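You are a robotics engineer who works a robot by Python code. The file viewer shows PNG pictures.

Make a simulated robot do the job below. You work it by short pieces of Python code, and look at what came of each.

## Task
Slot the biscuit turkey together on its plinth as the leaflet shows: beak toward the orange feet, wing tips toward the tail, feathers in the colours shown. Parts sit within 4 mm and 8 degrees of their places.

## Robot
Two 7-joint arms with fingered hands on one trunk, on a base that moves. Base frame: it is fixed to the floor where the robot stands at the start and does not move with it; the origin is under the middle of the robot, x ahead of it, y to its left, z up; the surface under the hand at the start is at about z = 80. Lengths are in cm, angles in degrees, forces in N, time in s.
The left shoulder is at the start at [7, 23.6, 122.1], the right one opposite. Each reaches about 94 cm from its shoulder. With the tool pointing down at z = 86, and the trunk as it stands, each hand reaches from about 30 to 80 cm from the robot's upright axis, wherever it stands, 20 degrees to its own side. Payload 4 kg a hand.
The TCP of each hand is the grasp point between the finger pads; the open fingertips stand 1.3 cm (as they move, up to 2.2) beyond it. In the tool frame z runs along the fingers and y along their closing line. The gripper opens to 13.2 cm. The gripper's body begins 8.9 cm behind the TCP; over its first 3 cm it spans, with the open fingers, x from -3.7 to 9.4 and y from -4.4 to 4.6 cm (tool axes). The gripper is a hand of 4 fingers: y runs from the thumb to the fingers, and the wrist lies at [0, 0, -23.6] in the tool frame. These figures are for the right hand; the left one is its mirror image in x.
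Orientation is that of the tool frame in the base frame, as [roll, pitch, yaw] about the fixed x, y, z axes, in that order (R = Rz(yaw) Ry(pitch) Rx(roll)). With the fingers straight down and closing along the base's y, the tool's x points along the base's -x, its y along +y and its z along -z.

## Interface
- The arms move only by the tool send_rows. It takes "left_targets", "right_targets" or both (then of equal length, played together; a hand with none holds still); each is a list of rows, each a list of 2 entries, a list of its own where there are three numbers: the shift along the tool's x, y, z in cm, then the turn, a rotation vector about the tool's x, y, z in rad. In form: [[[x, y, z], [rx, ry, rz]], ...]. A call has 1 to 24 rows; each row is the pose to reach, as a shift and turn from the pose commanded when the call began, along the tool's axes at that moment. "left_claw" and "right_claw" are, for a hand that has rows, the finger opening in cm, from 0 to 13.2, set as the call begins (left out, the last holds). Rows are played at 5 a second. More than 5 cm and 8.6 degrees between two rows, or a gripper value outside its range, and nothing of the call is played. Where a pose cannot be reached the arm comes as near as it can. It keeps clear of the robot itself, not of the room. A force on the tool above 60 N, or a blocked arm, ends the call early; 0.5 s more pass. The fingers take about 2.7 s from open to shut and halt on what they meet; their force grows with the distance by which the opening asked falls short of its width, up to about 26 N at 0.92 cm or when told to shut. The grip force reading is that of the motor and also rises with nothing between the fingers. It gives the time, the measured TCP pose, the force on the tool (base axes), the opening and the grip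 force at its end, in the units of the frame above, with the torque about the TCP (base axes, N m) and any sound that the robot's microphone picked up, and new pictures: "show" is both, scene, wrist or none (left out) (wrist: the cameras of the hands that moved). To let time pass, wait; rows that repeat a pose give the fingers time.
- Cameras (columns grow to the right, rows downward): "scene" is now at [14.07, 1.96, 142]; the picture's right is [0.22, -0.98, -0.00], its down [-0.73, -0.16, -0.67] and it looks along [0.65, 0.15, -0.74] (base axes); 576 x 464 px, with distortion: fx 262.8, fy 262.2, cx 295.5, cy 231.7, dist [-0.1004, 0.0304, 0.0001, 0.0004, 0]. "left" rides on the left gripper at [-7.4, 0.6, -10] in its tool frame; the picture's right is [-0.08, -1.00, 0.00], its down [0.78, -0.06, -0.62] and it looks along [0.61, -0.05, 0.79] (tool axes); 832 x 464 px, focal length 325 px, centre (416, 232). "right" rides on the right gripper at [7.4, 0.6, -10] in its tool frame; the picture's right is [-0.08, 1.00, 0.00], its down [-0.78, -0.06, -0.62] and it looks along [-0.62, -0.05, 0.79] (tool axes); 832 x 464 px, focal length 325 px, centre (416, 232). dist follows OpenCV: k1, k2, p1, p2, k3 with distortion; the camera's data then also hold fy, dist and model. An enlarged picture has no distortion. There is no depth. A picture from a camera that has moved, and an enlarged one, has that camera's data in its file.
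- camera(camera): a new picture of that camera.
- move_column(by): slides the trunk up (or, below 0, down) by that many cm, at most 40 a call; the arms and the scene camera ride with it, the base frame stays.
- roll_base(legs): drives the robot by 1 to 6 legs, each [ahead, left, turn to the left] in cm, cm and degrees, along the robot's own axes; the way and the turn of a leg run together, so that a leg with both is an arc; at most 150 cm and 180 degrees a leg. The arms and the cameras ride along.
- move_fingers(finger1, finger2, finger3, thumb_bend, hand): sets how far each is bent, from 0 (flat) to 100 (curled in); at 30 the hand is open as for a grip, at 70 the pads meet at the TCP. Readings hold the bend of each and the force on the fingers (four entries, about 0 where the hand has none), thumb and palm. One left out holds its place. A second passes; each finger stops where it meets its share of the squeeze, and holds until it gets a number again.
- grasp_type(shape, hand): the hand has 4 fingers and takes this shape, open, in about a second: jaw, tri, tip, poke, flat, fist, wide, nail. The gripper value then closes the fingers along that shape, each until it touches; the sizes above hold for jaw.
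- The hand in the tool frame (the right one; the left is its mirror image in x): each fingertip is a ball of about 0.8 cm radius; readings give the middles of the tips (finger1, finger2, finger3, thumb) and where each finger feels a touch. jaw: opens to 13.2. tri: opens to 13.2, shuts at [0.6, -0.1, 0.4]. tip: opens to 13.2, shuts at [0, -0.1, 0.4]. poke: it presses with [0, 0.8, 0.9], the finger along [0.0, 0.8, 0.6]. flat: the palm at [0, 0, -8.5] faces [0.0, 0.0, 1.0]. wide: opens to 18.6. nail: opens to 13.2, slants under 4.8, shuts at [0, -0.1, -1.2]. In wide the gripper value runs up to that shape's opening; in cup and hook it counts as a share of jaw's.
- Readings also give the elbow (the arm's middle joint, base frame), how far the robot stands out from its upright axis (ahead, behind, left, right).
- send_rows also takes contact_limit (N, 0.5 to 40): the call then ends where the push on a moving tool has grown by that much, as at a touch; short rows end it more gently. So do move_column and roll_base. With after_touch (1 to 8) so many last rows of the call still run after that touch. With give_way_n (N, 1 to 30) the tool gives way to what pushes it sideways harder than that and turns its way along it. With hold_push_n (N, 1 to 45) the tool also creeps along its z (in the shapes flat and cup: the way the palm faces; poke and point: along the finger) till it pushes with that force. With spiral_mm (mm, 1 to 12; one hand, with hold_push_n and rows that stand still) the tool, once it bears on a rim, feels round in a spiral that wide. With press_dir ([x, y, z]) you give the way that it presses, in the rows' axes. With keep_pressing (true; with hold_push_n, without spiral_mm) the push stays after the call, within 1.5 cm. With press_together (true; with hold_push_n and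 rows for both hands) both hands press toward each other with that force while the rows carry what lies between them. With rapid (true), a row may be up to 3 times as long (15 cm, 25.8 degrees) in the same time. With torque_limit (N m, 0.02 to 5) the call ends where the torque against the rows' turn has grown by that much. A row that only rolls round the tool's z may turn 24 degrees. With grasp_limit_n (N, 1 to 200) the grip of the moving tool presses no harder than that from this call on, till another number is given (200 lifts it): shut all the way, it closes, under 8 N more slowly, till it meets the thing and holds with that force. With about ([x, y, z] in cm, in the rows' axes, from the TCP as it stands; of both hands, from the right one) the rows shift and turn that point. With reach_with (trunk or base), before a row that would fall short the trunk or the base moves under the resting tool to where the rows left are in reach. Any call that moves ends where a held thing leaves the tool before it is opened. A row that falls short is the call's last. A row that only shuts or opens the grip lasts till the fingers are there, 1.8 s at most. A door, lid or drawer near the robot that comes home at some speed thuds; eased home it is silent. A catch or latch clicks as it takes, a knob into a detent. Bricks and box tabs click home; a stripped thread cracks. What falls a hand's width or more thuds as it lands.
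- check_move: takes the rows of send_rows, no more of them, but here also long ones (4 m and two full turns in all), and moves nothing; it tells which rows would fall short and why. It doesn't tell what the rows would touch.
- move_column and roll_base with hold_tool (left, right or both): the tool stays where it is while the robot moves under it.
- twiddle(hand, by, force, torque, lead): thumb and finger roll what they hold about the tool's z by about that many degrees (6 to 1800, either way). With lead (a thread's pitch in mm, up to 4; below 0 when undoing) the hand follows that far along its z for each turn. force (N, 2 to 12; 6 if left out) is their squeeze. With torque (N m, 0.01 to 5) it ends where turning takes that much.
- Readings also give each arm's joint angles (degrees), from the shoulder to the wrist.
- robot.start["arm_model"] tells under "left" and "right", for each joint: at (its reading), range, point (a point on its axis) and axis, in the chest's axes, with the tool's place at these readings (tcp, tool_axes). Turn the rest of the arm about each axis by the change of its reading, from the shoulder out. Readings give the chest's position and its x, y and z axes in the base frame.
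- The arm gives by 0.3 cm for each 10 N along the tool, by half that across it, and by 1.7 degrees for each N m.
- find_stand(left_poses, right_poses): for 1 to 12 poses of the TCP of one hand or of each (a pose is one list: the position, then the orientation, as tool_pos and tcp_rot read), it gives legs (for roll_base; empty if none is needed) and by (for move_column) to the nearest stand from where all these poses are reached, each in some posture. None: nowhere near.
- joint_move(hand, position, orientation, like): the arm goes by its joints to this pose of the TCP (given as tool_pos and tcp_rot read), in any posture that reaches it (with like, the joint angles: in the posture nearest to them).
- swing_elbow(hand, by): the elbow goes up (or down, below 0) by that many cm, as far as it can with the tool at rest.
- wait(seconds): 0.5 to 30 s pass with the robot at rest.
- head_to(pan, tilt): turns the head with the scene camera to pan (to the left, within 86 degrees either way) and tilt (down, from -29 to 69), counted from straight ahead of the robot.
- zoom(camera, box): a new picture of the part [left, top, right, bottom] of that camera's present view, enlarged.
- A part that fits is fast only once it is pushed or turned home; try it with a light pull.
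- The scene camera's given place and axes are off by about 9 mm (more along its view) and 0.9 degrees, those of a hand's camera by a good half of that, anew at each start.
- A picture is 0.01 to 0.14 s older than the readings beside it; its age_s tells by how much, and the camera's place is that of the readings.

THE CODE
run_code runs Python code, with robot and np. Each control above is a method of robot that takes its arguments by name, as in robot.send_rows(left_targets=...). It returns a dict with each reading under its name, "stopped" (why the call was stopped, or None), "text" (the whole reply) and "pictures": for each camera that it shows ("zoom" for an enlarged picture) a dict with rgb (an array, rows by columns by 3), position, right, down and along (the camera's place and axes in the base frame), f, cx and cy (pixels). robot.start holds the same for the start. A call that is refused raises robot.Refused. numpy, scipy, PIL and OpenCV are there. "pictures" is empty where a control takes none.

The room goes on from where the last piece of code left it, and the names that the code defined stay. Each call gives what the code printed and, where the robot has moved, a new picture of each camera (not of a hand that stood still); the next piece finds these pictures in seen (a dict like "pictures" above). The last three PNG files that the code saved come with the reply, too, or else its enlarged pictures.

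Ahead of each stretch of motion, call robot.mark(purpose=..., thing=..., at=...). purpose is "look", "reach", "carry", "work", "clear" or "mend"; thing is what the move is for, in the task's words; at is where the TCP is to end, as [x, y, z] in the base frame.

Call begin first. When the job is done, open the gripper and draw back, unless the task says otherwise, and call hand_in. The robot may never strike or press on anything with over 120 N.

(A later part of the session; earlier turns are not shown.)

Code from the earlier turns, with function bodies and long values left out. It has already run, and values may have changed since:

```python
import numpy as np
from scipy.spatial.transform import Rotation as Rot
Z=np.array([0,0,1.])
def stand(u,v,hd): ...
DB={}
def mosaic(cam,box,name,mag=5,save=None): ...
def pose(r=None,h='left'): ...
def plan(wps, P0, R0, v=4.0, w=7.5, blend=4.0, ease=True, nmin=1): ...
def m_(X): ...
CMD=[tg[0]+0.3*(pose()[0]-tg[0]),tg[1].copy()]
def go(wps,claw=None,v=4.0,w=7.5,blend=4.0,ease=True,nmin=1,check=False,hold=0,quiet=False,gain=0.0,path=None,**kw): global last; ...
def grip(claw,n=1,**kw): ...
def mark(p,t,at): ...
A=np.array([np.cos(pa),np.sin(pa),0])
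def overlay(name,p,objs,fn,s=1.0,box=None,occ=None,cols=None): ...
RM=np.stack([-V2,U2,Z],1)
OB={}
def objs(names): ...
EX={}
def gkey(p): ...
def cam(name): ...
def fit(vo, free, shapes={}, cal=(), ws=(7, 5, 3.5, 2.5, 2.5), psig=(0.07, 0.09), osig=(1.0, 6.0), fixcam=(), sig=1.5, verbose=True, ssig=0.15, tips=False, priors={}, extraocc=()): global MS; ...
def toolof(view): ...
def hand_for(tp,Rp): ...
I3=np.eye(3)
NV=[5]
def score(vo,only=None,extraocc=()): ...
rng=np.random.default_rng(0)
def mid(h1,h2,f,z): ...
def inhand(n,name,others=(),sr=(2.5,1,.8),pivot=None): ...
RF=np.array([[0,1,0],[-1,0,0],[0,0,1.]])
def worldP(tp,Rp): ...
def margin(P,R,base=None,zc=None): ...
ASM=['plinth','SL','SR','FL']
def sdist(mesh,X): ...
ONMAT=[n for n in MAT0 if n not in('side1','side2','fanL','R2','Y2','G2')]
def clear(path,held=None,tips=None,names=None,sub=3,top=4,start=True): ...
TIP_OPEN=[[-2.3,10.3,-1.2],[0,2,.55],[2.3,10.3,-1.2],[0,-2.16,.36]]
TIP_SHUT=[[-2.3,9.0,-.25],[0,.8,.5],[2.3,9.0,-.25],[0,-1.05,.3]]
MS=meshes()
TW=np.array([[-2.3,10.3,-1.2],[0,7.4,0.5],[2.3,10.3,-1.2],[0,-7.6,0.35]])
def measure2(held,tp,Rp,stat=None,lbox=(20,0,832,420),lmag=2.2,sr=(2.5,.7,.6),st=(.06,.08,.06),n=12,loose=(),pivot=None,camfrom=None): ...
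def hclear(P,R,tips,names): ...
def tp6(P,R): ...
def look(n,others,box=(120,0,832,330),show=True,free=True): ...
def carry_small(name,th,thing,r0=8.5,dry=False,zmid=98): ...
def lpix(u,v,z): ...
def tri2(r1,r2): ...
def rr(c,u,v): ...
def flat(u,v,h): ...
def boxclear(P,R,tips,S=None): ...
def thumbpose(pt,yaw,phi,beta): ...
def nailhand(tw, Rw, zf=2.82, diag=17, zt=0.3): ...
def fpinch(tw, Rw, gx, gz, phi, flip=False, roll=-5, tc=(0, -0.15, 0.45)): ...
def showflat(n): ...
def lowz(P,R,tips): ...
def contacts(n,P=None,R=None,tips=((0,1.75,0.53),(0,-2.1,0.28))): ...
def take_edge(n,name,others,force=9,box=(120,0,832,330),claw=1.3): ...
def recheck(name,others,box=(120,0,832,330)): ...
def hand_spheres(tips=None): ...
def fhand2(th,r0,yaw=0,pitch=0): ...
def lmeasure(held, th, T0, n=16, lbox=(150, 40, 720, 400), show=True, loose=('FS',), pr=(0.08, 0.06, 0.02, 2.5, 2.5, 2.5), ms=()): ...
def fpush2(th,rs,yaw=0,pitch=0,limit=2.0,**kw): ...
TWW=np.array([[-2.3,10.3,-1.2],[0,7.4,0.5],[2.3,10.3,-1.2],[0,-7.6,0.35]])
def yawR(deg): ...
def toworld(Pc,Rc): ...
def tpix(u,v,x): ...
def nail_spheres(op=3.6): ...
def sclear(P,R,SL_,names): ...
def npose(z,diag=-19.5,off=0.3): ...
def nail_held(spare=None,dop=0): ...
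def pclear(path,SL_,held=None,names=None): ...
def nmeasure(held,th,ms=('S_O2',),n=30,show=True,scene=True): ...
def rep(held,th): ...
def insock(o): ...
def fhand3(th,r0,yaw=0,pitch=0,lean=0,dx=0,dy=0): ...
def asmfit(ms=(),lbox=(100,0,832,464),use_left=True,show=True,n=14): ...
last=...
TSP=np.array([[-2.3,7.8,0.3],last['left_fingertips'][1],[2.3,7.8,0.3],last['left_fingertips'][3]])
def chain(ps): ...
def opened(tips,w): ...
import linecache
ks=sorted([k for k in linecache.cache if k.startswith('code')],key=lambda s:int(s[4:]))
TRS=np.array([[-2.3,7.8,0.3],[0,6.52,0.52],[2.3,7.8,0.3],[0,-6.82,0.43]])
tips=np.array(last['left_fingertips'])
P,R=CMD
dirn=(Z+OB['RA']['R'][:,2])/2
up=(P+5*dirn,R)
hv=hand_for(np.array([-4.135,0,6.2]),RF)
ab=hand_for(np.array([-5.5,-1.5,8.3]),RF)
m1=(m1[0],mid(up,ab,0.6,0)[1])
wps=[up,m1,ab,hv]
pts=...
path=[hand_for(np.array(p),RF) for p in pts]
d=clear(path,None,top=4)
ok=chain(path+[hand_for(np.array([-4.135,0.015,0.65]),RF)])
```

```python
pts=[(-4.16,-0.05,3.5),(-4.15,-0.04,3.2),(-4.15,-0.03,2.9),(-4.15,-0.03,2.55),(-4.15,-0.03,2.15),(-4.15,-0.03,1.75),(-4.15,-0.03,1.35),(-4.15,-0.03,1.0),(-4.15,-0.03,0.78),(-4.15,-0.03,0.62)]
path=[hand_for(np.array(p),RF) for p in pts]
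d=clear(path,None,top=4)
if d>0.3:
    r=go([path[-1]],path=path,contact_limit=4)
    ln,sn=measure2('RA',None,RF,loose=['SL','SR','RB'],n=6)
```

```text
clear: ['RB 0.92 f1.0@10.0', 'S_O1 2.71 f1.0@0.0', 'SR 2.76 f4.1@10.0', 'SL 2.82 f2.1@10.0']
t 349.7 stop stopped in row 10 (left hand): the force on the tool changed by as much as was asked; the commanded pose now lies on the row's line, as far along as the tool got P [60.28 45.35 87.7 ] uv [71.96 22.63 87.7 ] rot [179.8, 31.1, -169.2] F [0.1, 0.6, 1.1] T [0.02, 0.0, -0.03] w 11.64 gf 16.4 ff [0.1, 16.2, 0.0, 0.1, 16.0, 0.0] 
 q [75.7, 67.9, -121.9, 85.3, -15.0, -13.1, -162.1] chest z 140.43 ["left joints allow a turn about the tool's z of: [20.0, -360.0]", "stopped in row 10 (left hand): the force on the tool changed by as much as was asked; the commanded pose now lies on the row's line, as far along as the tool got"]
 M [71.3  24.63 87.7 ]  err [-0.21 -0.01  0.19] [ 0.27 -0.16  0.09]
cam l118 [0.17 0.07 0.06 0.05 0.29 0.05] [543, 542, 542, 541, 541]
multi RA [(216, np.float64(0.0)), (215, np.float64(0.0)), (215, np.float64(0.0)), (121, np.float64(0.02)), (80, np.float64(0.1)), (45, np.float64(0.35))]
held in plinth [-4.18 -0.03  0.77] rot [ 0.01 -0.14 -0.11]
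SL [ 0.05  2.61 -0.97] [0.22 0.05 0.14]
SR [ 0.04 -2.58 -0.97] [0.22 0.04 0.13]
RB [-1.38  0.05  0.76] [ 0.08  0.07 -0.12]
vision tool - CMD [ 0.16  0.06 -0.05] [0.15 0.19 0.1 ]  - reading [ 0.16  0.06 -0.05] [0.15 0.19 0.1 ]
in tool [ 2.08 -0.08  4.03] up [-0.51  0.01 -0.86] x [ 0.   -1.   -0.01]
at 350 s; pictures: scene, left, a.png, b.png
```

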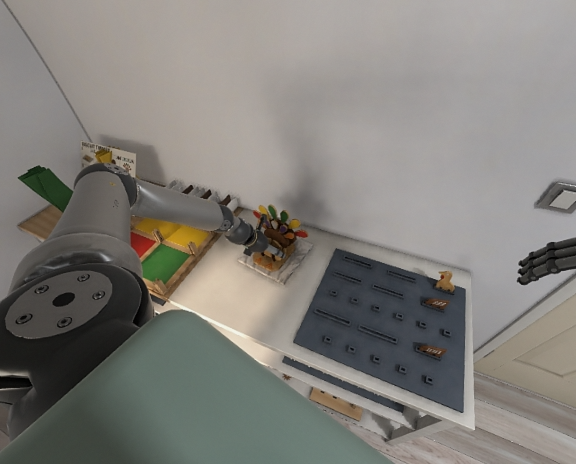

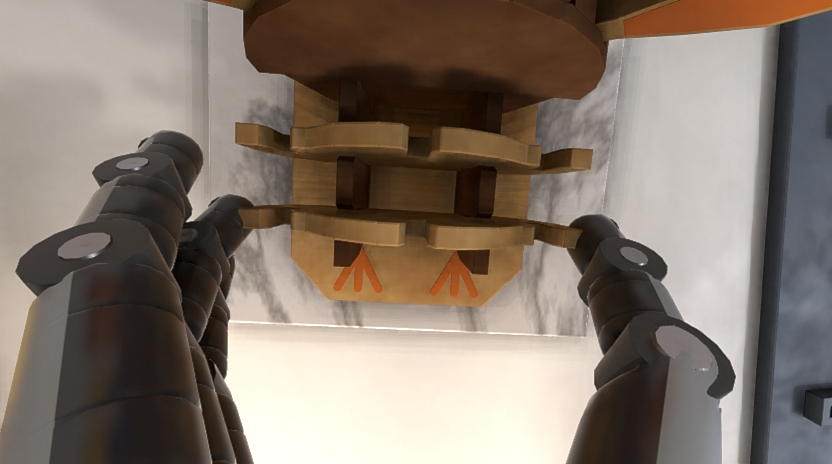

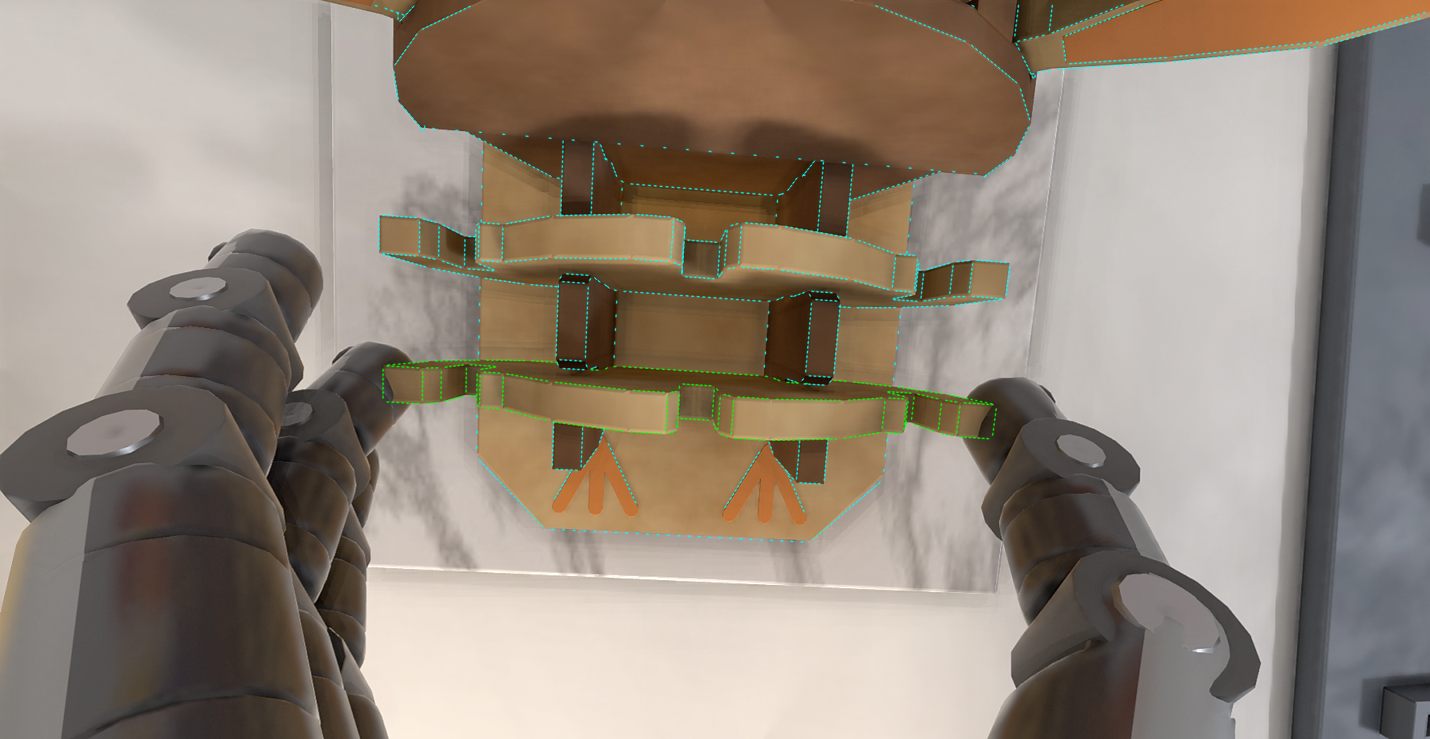

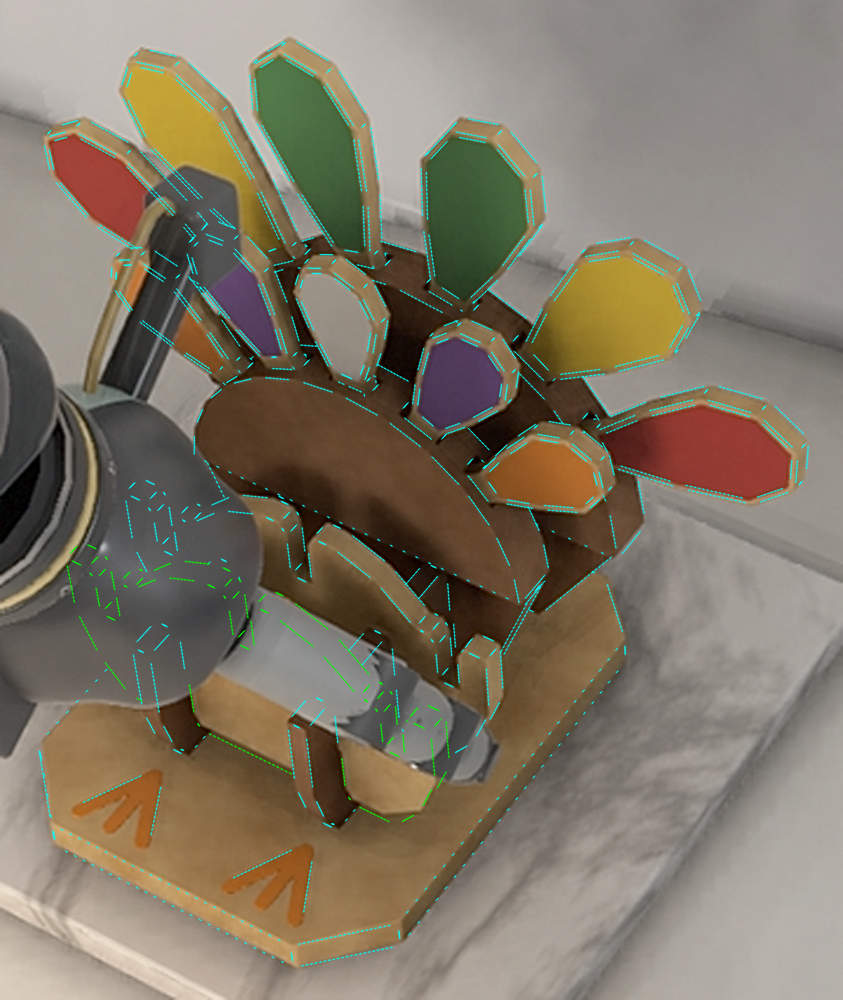

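```python
if 'RA' not in ASM: ASM.append('RA')
for n in ('wing1','wing2','head'):
    print(n,OB[n]['k'],m_(OB[n]['t']),np.round(np.degrees(Rot.from_matrix(RM.T@OB[n]['R']).as_rotvec()),1))
for k_ in (OB['wing1']['k'],OB['head']['k']):
    Vv=MS[k_].V;print(k_,np.round(Vv[Vv[:,1]>0.2][:,[0,2]],2).tolist())
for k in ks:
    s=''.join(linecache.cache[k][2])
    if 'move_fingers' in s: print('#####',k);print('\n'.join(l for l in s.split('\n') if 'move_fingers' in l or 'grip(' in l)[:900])
print(TIP_OPEN,TIP_SHUT,TSP,TWW)
```

```text
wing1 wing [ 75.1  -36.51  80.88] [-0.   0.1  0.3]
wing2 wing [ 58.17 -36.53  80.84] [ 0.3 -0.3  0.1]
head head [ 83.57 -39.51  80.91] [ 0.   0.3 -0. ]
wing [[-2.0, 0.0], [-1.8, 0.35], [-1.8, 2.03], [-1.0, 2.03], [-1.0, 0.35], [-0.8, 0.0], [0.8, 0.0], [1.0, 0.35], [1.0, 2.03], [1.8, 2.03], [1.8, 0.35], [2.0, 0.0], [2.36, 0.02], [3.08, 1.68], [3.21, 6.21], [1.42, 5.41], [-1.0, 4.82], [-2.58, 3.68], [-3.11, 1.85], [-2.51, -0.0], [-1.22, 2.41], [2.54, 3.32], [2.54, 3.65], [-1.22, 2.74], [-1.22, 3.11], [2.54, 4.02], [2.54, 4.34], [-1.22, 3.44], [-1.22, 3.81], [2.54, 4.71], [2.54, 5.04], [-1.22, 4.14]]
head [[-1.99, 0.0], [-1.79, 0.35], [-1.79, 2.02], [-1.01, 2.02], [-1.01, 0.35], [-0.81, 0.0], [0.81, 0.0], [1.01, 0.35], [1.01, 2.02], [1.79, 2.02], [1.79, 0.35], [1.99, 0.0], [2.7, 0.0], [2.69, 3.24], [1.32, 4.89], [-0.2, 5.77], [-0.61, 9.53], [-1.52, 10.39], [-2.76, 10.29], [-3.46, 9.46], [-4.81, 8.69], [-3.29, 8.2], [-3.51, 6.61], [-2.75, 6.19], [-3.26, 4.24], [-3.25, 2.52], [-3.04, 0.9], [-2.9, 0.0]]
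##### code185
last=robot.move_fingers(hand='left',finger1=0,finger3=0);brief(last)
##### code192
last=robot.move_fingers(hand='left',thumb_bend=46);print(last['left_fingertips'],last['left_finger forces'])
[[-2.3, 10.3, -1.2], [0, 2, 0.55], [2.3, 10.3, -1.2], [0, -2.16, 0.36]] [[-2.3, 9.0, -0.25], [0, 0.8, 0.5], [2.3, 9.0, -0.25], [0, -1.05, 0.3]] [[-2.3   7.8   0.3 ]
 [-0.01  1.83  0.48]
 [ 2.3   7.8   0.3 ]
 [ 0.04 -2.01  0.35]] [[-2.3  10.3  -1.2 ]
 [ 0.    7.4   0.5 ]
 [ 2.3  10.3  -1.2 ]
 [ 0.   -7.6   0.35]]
at 350 s; pictures: none, as the robot has not moved
```

```python
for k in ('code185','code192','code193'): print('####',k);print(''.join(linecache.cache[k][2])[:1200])
TPS=np.array([[-2.3,7.8,0.3],[0,0.8,0.5],[2.3,7.8,0.3],[0,-1.1,0.3]])   # pinching, spare sagged
TPO=np.array([[-2.3,10.3,-1.2],[0,0.8,0.5],[2.3,10.3,-1.2],[0,-1.1,0.3]])
TPR=np.array([[-2.3,10.3,-1.2],[0,1.4,0.53],[2.3,10.3,-1.2],[0,-1.65,0.36]]) # released
AW=-2.77
for bw in (4.79,-4.79):
  for flip in (False,True):
    print('b',bw,'flip',flip)
    for gx,gz in ((0,4.3),(0.6,4.5),(1.4,4.7),(2.0,4.9),(2.3,5.1)):
        row=[]
        for phi in ((0,10,20) if not flip else (20,28,36)):
            hs=[fpinch(*worldP(np.array([AW,bw,z_]),I3),gx,gz,phi,flip) for z_ in (1.96,4,6.5)]
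            row.append((phi,min(hclear(*h,TPS,ASM) for h in hs),min(hclear(*h,TPR,ASM) for h in hs)))
        print('  ',gx,gz,row)
```

```text
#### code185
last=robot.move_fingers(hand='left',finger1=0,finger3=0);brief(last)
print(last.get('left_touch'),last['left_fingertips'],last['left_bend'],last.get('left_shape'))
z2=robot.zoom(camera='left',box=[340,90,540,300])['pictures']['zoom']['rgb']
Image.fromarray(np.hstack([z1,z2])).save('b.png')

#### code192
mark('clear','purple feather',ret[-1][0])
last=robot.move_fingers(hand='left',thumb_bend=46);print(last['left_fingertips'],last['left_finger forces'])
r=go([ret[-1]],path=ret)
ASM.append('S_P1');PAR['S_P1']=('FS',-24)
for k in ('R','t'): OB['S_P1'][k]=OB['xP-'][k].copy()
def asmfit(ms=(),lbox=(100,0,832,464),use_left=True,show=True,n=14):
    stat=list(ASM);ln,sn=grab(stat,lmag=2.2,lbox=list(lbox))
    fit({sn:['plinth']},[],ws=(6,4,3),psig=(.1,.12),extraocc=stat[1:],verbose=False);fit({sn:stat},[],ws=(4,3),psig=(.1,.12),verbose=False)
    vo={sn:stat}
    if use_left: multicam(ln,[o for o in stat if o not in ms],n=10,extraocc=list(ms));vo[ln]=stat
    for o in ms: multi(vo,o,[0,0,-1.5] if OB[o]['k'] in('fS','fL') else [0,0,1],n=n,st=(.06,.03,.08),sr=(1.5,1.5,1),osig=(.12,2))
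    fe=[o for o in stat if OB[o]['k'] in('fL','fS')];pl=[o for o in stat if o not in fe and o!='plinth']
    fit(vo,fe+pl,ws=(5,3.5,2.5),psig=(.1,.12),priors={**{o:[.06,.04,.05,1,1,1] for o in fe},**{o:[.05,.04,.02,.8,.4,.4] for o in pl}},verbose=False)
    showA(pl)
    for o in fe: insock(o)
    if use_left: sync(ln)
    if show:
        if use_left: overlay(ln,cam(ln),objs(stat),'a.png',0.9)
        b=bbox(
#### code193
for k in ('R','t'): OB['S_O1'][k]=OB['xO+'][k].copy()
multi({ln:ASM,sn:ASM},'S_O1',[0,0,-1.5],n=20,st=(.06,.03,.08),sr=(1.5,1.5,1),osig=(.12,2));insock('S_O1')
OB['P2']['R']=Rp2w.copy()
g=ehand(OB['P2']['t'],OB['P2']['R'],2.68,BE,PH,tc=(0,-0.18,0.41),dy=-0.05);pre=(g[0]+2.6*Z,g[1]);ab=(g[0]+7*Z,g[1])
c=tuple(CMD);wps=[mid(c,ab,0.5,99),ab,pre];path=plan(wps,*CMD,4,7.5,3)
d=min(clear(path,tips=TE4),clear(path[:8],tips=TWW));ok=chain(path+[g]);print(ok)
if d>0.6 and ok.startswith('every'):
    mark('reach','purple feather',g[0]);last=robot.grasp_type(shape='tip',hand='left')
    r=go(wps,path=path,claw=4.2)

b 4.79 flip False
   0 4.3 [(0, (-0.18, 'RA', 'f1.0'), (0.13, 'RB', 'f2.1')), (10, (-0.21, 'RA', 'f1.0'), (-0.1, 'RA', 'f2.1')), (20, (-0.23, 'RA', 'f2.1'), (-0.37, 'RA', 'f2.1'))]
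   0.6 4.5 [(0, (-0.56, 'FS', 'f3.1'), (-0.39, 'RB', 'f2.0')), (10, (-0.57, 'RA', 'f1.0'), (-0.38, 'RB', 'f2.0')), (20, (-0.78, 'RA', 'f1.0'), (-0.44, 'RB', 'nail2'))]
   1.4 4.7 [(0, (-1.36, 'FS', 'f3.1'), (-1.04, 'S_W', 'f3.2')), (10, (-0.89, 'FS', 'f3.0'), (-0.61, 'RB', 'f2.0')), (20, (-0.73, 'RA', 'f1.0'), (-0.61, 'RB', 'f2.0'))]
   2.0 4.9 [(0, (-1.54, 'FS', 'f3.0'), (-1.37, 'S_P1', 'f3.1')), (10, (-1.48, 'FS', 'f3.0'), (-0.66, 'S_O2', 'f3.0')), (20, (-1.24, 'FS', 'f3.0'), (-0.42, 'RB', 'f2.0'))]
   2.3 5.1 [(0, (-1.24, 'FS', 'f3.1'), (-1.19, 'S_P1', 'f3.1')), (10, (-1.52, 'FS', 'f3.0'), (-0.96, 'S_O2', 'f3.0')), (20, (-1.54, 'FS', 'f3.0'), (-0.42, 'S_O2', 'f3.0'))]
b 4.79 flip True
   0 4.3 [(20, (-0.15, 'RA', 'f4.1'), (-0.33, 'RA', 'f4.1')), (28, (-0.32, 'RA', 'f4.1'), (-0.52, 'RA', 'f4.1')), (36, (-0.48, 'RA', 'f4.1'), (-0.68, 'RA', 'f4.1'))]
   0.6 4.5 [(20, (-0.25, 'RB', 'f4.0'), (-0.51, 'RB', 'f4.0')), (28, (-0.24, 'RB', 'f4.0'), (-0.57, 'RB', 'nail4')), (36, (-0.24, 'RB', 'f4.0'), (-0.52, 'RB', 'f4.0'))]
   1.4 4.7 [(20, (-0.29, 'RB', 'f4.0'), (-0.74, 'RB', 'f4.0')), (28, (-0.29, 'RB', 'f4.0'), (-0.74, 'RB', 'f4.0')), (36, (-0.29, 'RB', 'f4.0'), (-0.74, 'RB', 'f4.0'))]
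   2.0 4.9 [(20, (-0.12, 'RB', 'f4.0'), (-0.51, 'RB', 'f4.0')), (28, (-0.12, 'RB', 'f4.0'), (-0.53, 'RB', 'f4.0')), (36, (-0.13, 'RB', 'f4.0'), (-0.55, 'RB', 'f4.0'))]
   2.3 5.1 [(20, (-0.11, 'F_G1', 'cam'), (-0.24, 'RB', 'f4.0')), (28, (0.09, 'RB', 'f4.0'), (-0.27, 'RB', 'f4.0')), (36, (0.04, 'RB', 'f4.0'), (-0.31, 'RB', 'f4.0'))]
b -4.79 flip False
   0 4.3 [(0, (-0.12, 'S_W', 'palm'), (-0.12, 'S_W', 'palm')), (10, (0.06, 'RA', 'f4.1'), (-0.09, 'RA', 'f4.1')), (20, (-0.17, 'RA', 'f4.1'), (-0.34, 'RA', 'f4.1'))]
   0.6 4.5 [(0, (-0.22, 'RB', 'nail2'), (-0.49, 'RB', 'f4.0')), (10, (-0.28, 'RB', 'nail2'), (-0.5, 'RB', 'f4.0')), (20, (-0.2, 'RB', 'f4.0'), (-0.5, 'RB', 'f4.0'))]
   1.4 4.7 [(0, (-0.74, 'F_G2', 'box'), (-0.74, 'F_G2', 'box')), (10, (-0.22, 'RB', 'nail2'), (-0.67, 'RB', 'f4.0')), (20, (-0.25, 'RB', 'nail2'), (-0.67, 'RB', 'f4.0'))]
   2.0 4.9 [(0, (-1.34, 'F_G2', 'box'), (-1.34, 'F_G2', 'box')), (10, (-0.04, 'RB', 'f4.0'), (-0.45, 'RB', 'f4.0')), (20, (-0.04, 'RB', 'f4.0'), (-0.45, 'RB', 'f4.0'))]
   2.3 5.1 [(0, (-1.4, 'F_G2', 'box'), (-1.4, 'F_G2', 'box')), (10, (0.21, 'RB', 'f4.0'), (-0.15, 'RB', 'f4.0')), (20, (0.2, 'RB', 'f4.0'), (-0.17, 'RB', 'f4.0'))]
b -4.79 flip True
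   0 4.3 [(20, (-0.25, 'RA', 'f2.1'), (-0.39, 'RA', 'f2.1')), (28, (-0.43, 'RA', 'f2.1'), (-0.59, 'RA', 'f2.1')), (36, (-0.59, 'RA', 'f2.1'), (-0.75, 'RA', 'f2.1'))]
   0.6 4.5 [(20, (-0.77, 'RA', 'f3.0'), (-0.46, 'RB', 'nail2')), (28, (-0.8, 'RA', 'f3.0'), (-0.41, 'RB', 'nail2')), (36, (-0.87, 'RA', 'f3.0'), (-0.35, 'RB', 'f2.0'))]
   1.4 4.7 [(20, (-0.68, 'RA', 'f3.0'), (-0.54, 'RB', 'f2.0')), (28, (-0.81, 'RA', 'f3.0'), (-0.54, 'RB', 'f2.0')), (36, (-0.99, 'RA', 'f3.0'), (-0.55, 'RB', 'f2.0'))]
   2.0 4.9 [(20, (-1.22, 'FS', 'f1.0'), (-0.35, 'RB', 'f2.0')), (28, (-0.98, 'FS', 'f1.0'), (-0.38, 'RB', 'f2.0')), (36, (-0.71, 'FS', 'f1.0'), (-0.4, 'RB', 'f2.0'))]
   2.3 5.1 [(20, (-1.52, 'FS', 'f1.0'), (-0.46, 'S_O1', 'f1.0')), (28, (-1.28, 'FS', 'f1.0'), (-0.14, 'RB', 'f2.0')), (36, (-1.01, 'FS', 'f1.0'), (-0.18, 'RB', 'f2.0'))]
at 350 s; pictures: none, as the robot has not moved
```

```python
from matplotlib.path import Path as MPath
```

```text
Traceback (most recent call last):
  File "code236", line 1, in <module>
    from matplotlib.path import Path as MPath
ModuleNotFoundError: No module named 'matplotlib'
at 350 s; pictures: none, as the robot has not moved
```

```python
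WO=np.array([[3.08,1.68],[3.21,6.21],[1.42,5.41],[-1.0,4.82],[-2.58,3.68],[-3.11,1.85]])
def edged(p,O=WO):
    d=9
    for a_,b_ in zip(O[:-1],O[1:]):
        t_=np.clip((p-a_)@(b_-a_)/((b_-a_)@(b_-a_)),0,1);d=min(d,np.linalg.norm(p-a_-t_*(b_-a_)))
    return d
TPR=np.array([[-2.3,7.8,0.3],[0,1.2,0.53],[2.3,7.8,0.3],[0,-1.45,0.34]])
SPH={nm:hand_spheres(T_) for nm,T_ in (('S',TPS),('R',TPR))}
NEAR=['RA','RB','FS','SL','SR','S_W','S_P1','S_P2','S_O1','S_O2','F_G1','F_G2','F_Y1','F_Y2']
def hc2(P,R,key,names=NEAR):
    S,L=SPH[key];Xw=S[:,:3]@R.T+P;big=np.array([not(l.startswith('f') or l.startswith('nail')) for l in L]);bf=(9,'','');bb=(9,'','')
    for n in names:
        d=sdist(MS[OB[n]['k']],(Xw-OB[n]['t'])@OB[n]['R'])-S[:,3]
        k=np.where(big,9,d).argmin()
        if d[k]<bf[0]: bf=(round(float(d[k]),2),n,L[k])
        k=np.where(big,d,99).argmin()
        if d[k]<bb[0]: bb=(round(float(d[k]),2),n,L[k])
    return bf,bb
import time;t0=time.time()
for bw,flip,phis in ((4.79,True,(16,22,28,34)),(-4.79,False,(6,12,18,24))):
    for gx,gz in ((0,4.45),(0.25,4.5),(2.3,5.15),(2.5,5.25)):
        print(bw,flip,gx,gz,'edge %.2f'%edged(np.array([gx,gz])))
        for phi in phis:
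            o=[hc2(*fpinch(*worldP(np.array([AW,bw,z_]),I3),gx,gz,phi,flip),key) for z_,key in ((1.96,'S'),(1.96,'R'),(2.5,'R'))]
            hi=hc2(*fpinch(*worldP(np.array([AW,bw,6.5]),I3),gx,gz,phi,flip),'S')
            print('    ',phi,[x[0] for x in o],'hi',hi[0],'body',min(o[0][1],hi[1]))
print(time.time()-t0)
```

```text
4.79 True 0 4.45 edge 0.60
     16 [(0.06, 'RA', 'f4.1'), (-0.05, 'RA', 'f4.1'), (0.19, 'RB', 'nail4')] hi (2.8, 'FS', 'nail4') body (0.44, 'F_G1', 'cam')
     22 [(-0.07, 'RA', 'f4.1'), (-0.19, 'RA', 'f4.1'), (0.14, 'RB', 'nail4')] hi (2.75, 'FS', 'nail4') body (1.82, 'F_G1', 'cam')
     28 [(-0.19, 'RA', 'f4.1'), (-0.32, 'RA', 'f4.1'), (0.09, 'RA', 'f4.0')] hi (2.72, 'FS', 'nail4') body (3.22, 'F_G1', 'cam')
     34 [(-0.3, 'RA', 'f4.1'), (-0.43, 'RA', 'f4.1'), (0.03, 'RA', 'f4.0')] hi (2.69, 'FS', 'nail4') body (4.62, 'F_G1', 'cam')
4.79 True 0.25 4.5 edge 0.61
     16 [(-0.05, 'RB', 'nail2'), (-0.12, 'RB', 'f4.0'), (-0.02, 'RB', 'nail4')] hi (2.57, 'FS', 'nail4') body (0.23, 'F_G1', 'cam')
     22 [(-0.09, 'RB', 'nail2'), (-0.14, 'RB', 'nail4'), (-0.04, 'RB', 'nail4')] hi (2.53, 'FS', 'nail4') body (1.6, 'F_G1', 'cam')
     28 [(-0.08, 'RB', 'nail2'), (-0.2, 'RB', 'nail4'), (-0.01, 'RB', 'nail4')] hi (2.5, 'FS', 'nail4') body (2.99, 'F_G1', 'cam')
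     34 [(-0.2, 'RA', 'f4.1'), (-0.32, 'RA', 'f4.1'), (0.04, 'RB', 'nail4')] hi (2.48, 'FS', 'nail4') body (4.39, 'F_G1', 'cam')
4.79 True 2.3 5.15 edge 0.60
     16 [(0.17, 'RB', 'f4.0'), (-0.07, 'RB', 'f4.0'), (0.25, 'FS', 'f4.0')] hi (0.73, 'S_P2', 'f4.0') body (-0.44, 'F_G1', 'cam')
     22 [(0.15, 'RB', 'f4.0'), (-0.09, 'RB', 'f4.0'), (0.25, 'FS', 'f4.0')] hi (0.74, 'S_O1', 'nail2') body (0.23, 'F_G1', 'cam')
     28 [(0.13, 'RB', 'f4.0'), (-0.11, 'RB', 'f4.0'), (0.2, 'FS', 'nail4')] hi (0.68, 'S_O1', 'nail2') body (1.36, 'F_G1', 'cam')
     34 [(0.09, 'RB', 'f4.0'), (-0.14, 'RB', 'f4.0'), (0.14, 'FS', 'nail4')] hi (0.63, 'S_O1', 'nail2') body (2.63, 'F_G1', 'cam')
4.79 True 2.5 5.25 edge 0.59
     16 [(0.07, 'FS', 'f4.0'), (0.05, 'FS', 'f4.0'), (0.05, 'FS', 'f4.0')] hi (0.53, 'S_P2', 'f4.0') body (-0.37, 'F_G1', 'cam')
     22 [(0.08, 'FS', 'f4.0'), (0.05, 'FS', 'f4.0'), (0.05, 'FS', 'f4.0')] hi (0.54, 'S_O1', 'nail2') body (0.18, 'F_G1', 'cam')
     28 [(0.03, 'FS', 'nail4'), (-0.0, 'FS', 'nail4'), (-0.0, 'FS', 'nail4')] hi (0.48, 'S_O1', 'nail2') body (1.26, 'F_G1', 'cam')
     34 [(-0.02, 'FS', 'nail4'), (-0.06, 'FS', 'nail4'), (-0.06, 'FS', 'nail4')] hi (0.43, 'S_O1', 'nail2') body (2.49, 'F_G1', 'cam')
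-4.79 False 0 4.45 edge 0.60
     6 [(0.23, 'RA', 'f4.0'), (0.12, 'RA', 'f4.0'), (0.27, 'RB', 'f4.0')] hi (2.83, 'FS', 'f4.0') body (0.89, 'S_W', 'palm')
     12 [(0.13, 'RA', 'f4.1'), (0.02, 'RA', 'f4.1'), (0.24, 'RB', 'nail4')] hi (2.81, 'FS', 'nail4') body (1.87, 'S_W', 'palm')
     18 [(-0.0, 'RA', 'f4.1'), (-0.12, 'RA', 'f4.1'), (0.19, 'RB', 'nail4')] hi (2.76, 'FS', 'nail4') body (2.87, 'S_W', 'palm')
     24 [(-0.13, 'RA', 'f4.1'), (-0.25, 'RA', 'f4.1'), (0.12, 'RA', 'f4.0')] hi (2.72, 'FS', 'nail4') body (3.87, 'S_W', 'palm')
-4.79 False 0.25 4.5 edge 0.61
     6 [(0.04, 'RB', 'f4.0'), (-0.11, 'RB', 'f4.0'), (0.08, 'RB', 'nail4')] hi (2.6, 'S_W', 'f4.2') body (0.72, 'S_W', 'palm')
     12 [(-0.03, 'RB', 'nail2'), (-0.11, 'RB', 'f4.0'), (0.03, 'RB', 'nail4')] hi (2.58, 'FS', 'nail4') body (1.67, 'S_W', 'palm')
     18 [(-0.09, 'RB', 'nail2'), (-0.11, 'RB', 'f4.0'), (0.01, 'RB', 'nail4')] hi (2.54, 'FS', 'nail4') body (2.66, 'S_W', 'palm')
     24 [(-0.1, 'RB', 'nail2'), (-0.17, 'RB', 'nail4'), (0.03, 'RB', 'nail4')] hi (2.5, 'FS', 'nail4') body (3.65, 'S_W', 'palm')
-4.79 False 2.3 5.15 edge 0.60
     6 [(0.22, 'FS', 'f4.1'), (-0.01, 'RB', 'f4.0'), (0.23, 'FS', 'f4.1')] hi (0.56, 'S_W', 'f4.2') body (-0.4, 'F_G2', 'box')
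     12 [(0.24, 'RB', 'f4.0'), (-0.01, 'RB', 'f4.0'), (0.23, 'FS', 'f4.0')] hi (0.8, 'S_P1', 'f4.0') body (0.87, 'F_G2', 'box')
     18 [(0.23, 'RB', 'f4.0'), (-0.01, 'RB', 'f4.0'), (0.23, 'FS', 'f4.0')] hi (0.81, 'S_P1', 'f4.0') body (1.38, 'S_W', 'palm')
     24 [(0.21, 'RB', 'f4.0'), (-0.03, 'RB', 'f4.0'), (0.22, 'FS', 'nail4')] hi (0.79, 'S_P1', 'nail4') body (2.08, 'S_W', 'palm')
-4.79 False 2.5 5.25 edge 0.59
     6 [(0.02, 'FS', 'f4.1'), (0.02, 'FS', 'f4.1'), (0.03, 'FS', 'f4.1')] hi (0.39, 'S_W', 'f4.2') body (-0.56, 'F_G2', 'box')
     12 [(0.04, 'FS', 'f4.0'), (0.03, 'FS', 'f4.0'), (0.03, 'FS', 'f4.0')] hi (0.6, 'S_P1', 'f4.0') body (0.69, 'F_G2', 'box')
     18 [(0.05, 'FS', 'f4.0'), (0.03, 'FS', 'f4.0'), (0.03, 'FS', 'f4.0')] hi (0.61, 'S_P1', 'f4.0') body (1.36, 'S_W', 'palm')
     24 [(0.05, 'FS', 'nail4'), (0.02, 'FS', 'nail4'), (0.02, 'FS', 'nail4')] hi (0.59, 'S_P1', 'nail4') body (1.99, 'S_W', 'palm')
1.9017658233642578
at 350 s; pictures: none, as the robot has not moved
```

```python
GW=(0.0,4.42)
J={}
J['w2F']=fpinch(OB['wing2']['t'],OB['wing2']['R'],*GW,20,True)
J['w2F+']=(J['w2F'][0]+6*Z,J['w2F'][1])
for z_ in (2,8): J['LF%d'%z_]=fpinch(*worldP(np.array([AW,4.79,z_]),I3),*GW,20,True)
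J['w1']=fpinch(OB['wing1']['t'],OB['wing1']['R'],*GW,9)
J['w2']=fpinch(OB['wing2']['t'],OB['wing2']['R'],*GW,9)
J['w1F']=fpinch(OB['wing1']['t'],OB['wing1']['R'],*GW,20,True)
for z_ in (2,8): J['R%d'%z_]=fpinch(*worldP(np.array([AW,-4.79,z_]),I3),*GW,9)
for ph in (15,30):
    J['head%d'%ph]=fpinch(OB['head']['t'],OB['head']['R'],-1.6,6.6,ph)
    for z_ in (3.5,9): J['h%d_%d'%(ph,z_)]=fpinch(*worldP(np.array([AW,0,z_]),I3),-1.6,6.6,ph)
print('cur',{k:margin(*h) for k,h in J.items()})
for st,zc in (((10,-24,-22),140),((11,-20,-20),132),((11,-20,-20),140),((12.5,-18,-15),136),((12.5,-22,-15),136),((12.5,-18,-20),128)):
    print(st,zc,{k:margin(*h,base=stand(*st),zc=zc) for k,h in J.items()})
```

```text
cur {'w2F': 15, 'w2F+': 15, 'LF2': 15, 'LF8': 10, 'w1': 0, 'w2': 6, 'w1F': 0, 'R2': 15, 'R8': 15, 'head15': 0, 'h15_3': 15, 'h15_9': 15, 'head30': 0, 'h30_3': 15, 'h30_9': 15}
(10, -24, -22) 140 {'w2F': 15, 'w2F+': 10, 'LF2': 3, 'LF8': 0, 'w1': 15, 'w2': 15, 'w1F': 15, 'R2': 15, 'R8': 15, 'head15': 0, 'h15_3': 15, 'h15_9': 15, 'head30': 0, 'h30_3': 15, 'h30_9': 15}
(11, -20, -20) 132 {'w2F': 6, 'w2F+': 10, 'LF2': 0, 'LF8': 3, 'w1': 15, 'w2': 15, 'w1F': 15, 'R2': 15, 'R8': 15, 'head15': 0, 'h15_3': 15, 'h15_9': 15, 'head30': 15, 'h30_3': 15, 'h30_9': 15}
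(11, -20, -20) 140 {'w2F': 15, 'w2F+': 10, 'LF2': 6, 'LF8': 0, 'w1': 10, 'w2': 15, 'w1F': 15, 'R2': 15, 'R8': 15, 'head15': 0, 'h15_3': 15, 'h15_9': 15, 'head30': 0, 'h30_3': 15, 'h30_9': 15}
(12.5, -18, -15) 136 {'w2F': 15, 'w2F+': 10, 'LF2': 6, 'LF8': 6, 'w1': 6, 'w2': 15, 'w1F': 15, 'R2': 15, 'R8': 15, 'head15': 0, 'h15_3': 15, 'h15_9': 15, 'head30': 0, 'h30_3': 15, 'h30_9': 15}
(12.5, -22, -15) 136 {'w2F': 15, 'w2F+': 10, 'LF2': 3, 'LF8': 0, 'w1': 15, 'w2': 15, 'w1F': 15, 'R2': 15, 'R8': 15, 'head15': 0, 'h15_3': 15, 'h15_9': 15, 'head30': 6, 'h30_3': 15, 'h30_9': 15}
(12.5, -18, -20) 128 {'w2F': 10, 'w2F+': 15, 'LF2': 6, 'LF8': 6, 'w1': 15, 'w2': 15, 'w1F': 15, 'R2': 15, 'R8': 6, 'head15': 0, 'h15_3': 15, 'h15_9': 15, 'head30': 15, 'h30_3': 15, 'h30_9': 15}
at 350 s; pictures: none, as the robot has not moved
```

```python
P,R=CMD;PHI=20
g=fpinch(OB['wing2']['t'],OB['wing2']['R'],*GW,PHI,True);pre=(g[0]+3.0*Z,g[1]);ab=(g[0]+7.5*Z,g[1])
b=(P-4.0*A+5.0*Z,R);m1=mid(b,ab,0.3,96);m1=(m1[0]-3*A,m1[1])
print('turn',np.degrees(Rot.from_matrix(R.T@g[1]).magnitude()))
p1=plan([b],*CMD,4.0,7.5,3);wps=[m1,ab,pre];p2=plan(wps,*b,4.0,7.5,3);print(len(p1),len(p2))
TO3=np.array([[-2.3,10.3,-1.2],[0,2.4,0.55],[2.3,10.3,-1.2],[0,-2.6,0.37]])
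d0=clear(p1,tips=TW);d1=clear([b]+p2[:8],tips=TW,start=False);d2=clear([b]+p2,tips=TO3,start=False)
ok=chain(p1[-1:]+p2[:21]+[pre,g]);print(ok)
hs=[fpinch(*worldP(np.array([AW,4.79,z_]),I3),*GW,PHI,True) for z_ in (9,6.8,2)]
ok2=chain([b,m1,ab,g,ab,mid(ab,hs[0],.5,97)]+hs);print(ok2)
```

```text
turn 81.45025285875461
4 19
clear: ['RA 0.29 f4.0@0.0', 'RB 1.98 f2.0@0.0', 'S_W 3.20 cam@0.0', 'SR 3.33 f4.1@0.0']
clear: ['RA 4.24 nail2@2.3', 'SL 5.21 f2.0@1.7', 'SR 6.16 f4.0@0.0', 'RB 6.49 nail2@2.3']
clear: ['wing2 2.08 f4.0@19.0', 'RA 3.26 nail2@0.3', 'SL 4.12 nail2@0.0', 'SR 4.27 nail4@0.0']
every row is in reach
every row is in reach
at 350 s; pictures: scene
```

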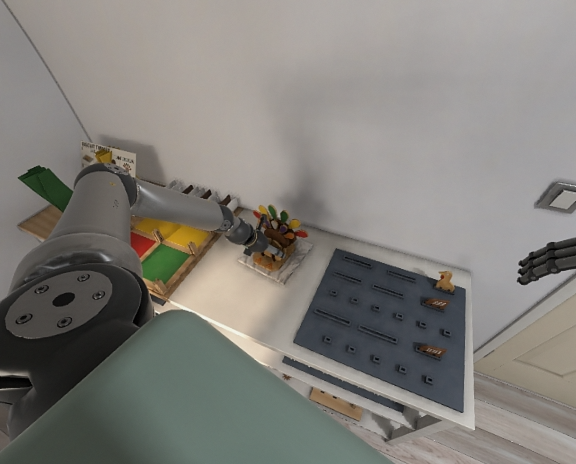

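```python
if ok.startswith('every') and ok2.startswith('every'):
    mark('clear','second rib',b[0]);r=go([b],path=[tuple(CMD)]+p1,claw=13.2,quiet=True);print(r['stopped'],r['left_contact_force'],r['left_gripper_width'])
    mark('reach','wing',g[0]);r=go(wps,claw=3.2,blend=3);print(r['left_fingertips'])
    ln=look('wing2',['wing1'],box=(60,0,832,400),free=False)
```

```text
None [-0.2, -0.4, -0.2] 13.19
t 356.9 stop None P [ 66.52 -16.7   88.54] uv [ 57.13 -37.95  88.54] rot [174.3, 20.5, 108.0] F [-0.6, 0.3, 0.6] T [0.02, -0.01, 0.04] w 3.21 gf 0.1 ff [0.0, 0.1, 0.0, 0.1, 0.0, 0.1] 
 q [86.7, -5.9, -134.4, 71.9, -26.6, 1.5, -173.3] chest z 140.79 ["left joints allow a turn about the tool's z of: [10.0, -360.0]"]
 M [ 58.17 -36.34  88.54]  err [-0.08  0.01 -0.16] [-0.43 -0.17 -0.13]
[[-2.35, 10.11, -1.12], [0.02, 2.27, 0.55], [2.31, 10.23, -1.15], [-0.05, -2.67, 0.27]]
cam l119 [ 0.13  0.14 -0.14  0.05  0.23 -0.11] [140, 94, 92, 67, 66]
vision tool - CMD [-0.08  0.17 -0.45] [ 0.1  -0.08  0.19]  - reading [ 0.    0.19 -0.29] [ 0.17  0.32 -0.06]
tips in part [[-0.24, 2.41, 7.08], [-0.1, -2.53, 6.95]]
wing2 [ 58.17 -36.53  80.84] [ 0.3  -0.31  0.09]
at 357 s; pictures: scene, left, a.png
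```

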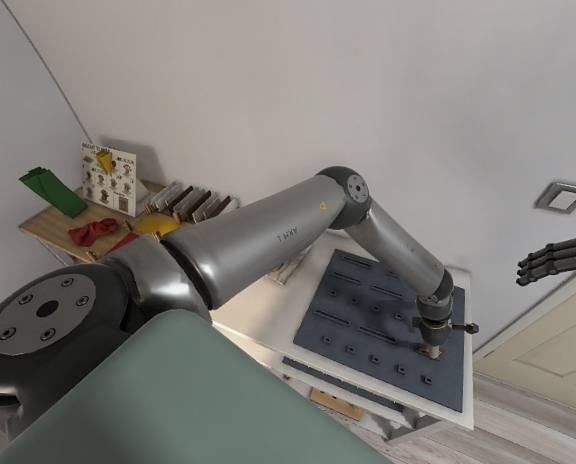

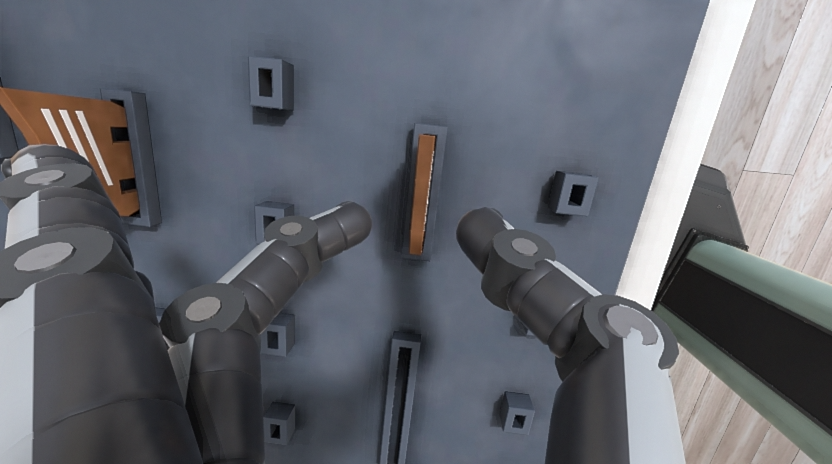

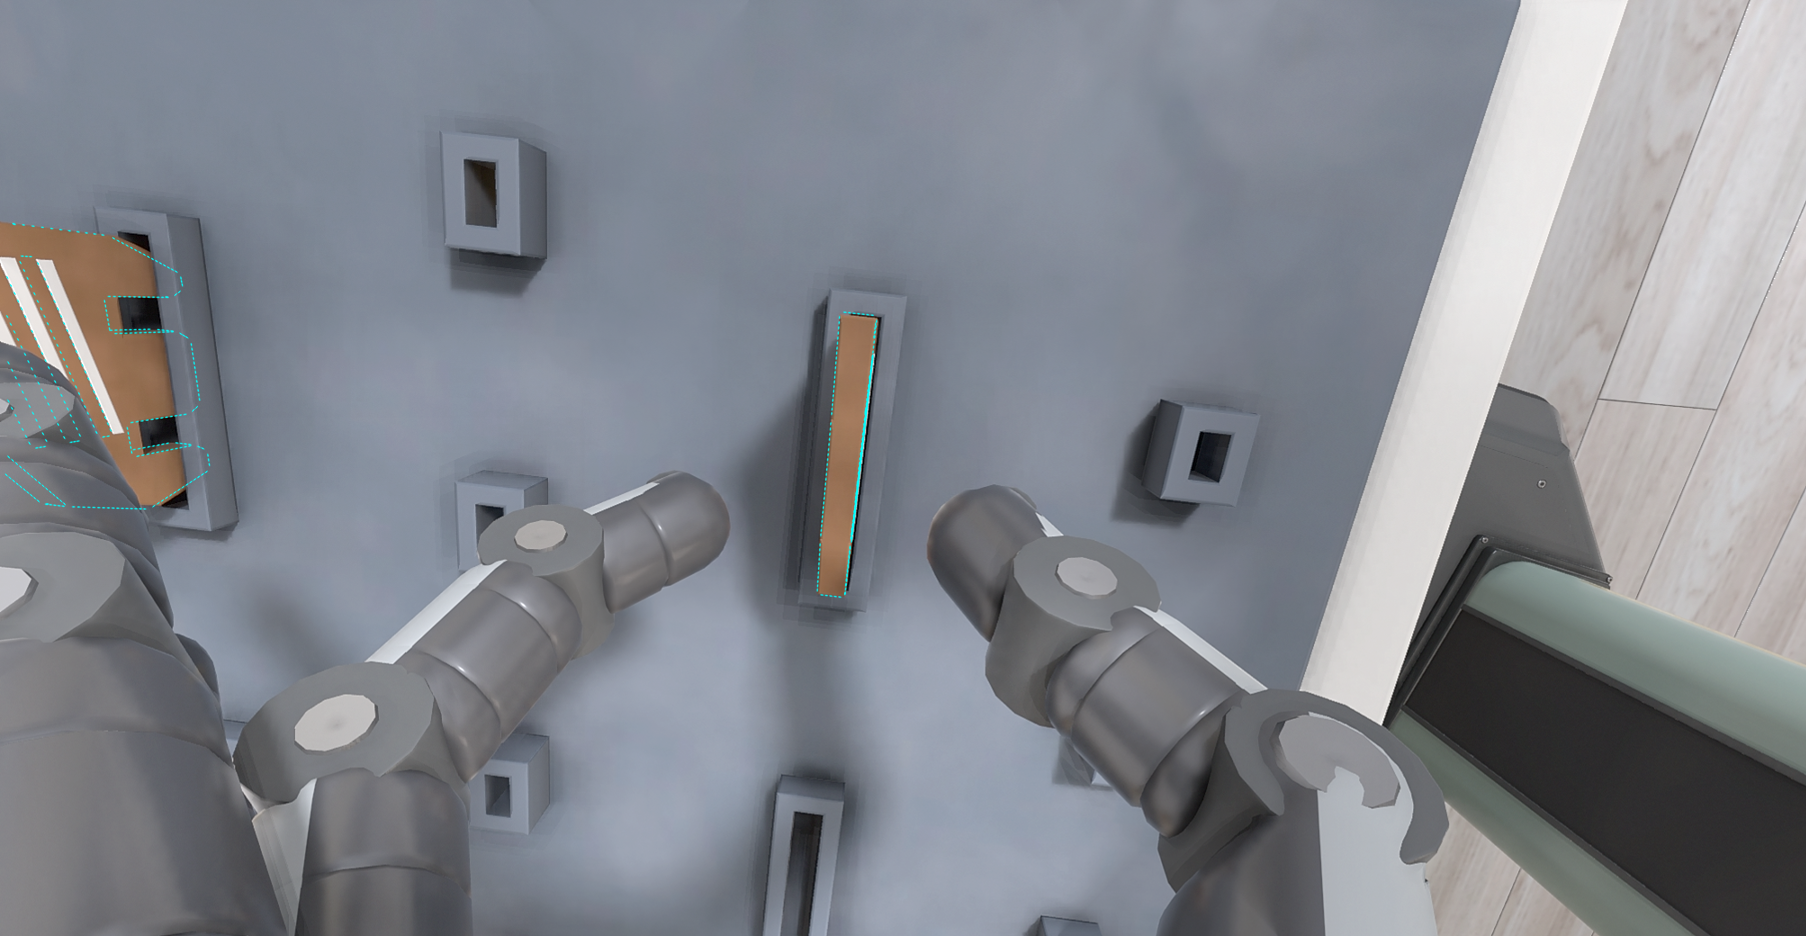

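```python
NV[0]+=1;ln2='l%d'%NV[0];mosaic('left',[0,40,560,300],ln2,3.0);k_=gkey(DB[ln2]);res=[]
for i in range(30):
    EX[k_]=rng.normal(size=6)*[.2,.2,.25,.15,.15,.15]*(i>0)
    fit({ln2:['wing2','wing1']},[],ws=(16,10,6,4,3),psig=(.25,.3),verbose=False);res.append((score({ln2:['wing2','wing1']},None,()),EX[k_].copy()))
res.sort(key=lambda a:-a[0]);print([(round(s),np.round(e,2).tolist()) for s,e in res[:6]]);EX[k_]=res[0][1]
Pv,Rv=toolof(ln2);print(m_(Pv-pose()[0]),np.degrees(Rot.from_matrix(Rv@pose()[1].T).as_rotvec()))
tips=np.array(last['left_fingertips']);print('tips in part',np.round(((Pv+tips@Rv.T-OB['wing2']['t'])@OB['wing2']['R'])[[1,3]],2).tolist())
overlay(ln2,cam(ln2),objs(['wing2','wing1']),'a.png',1.0)
```

```text
[(154, [0.04, 0.1, 0.04, 0.02, -0.21, 0.01]), (150, [0.04, 0.08, 0.02, 0.11, -0.22, 0.03]), (149, [0.04, 0.08, 0.02, 0.11, -0.22, 0.03]), (149, [0.04, 0.08, 0.02, 0.11, -0.22, 0.03]), (148, [0.04, 0.08, 0.02, 0.11, -0.22, 0.03]), (148, [0.04, 0.08, 0.02, 0.11, -0.22, 0.03])]
[ 0.04  0.14 -0.13] [ 0.14 -0.12  0.06]
tips in part [[-0.2, 2.4, 7.26], [-0.06, -2.55, 7.1]]
at 357 s; pictures: a.png
```

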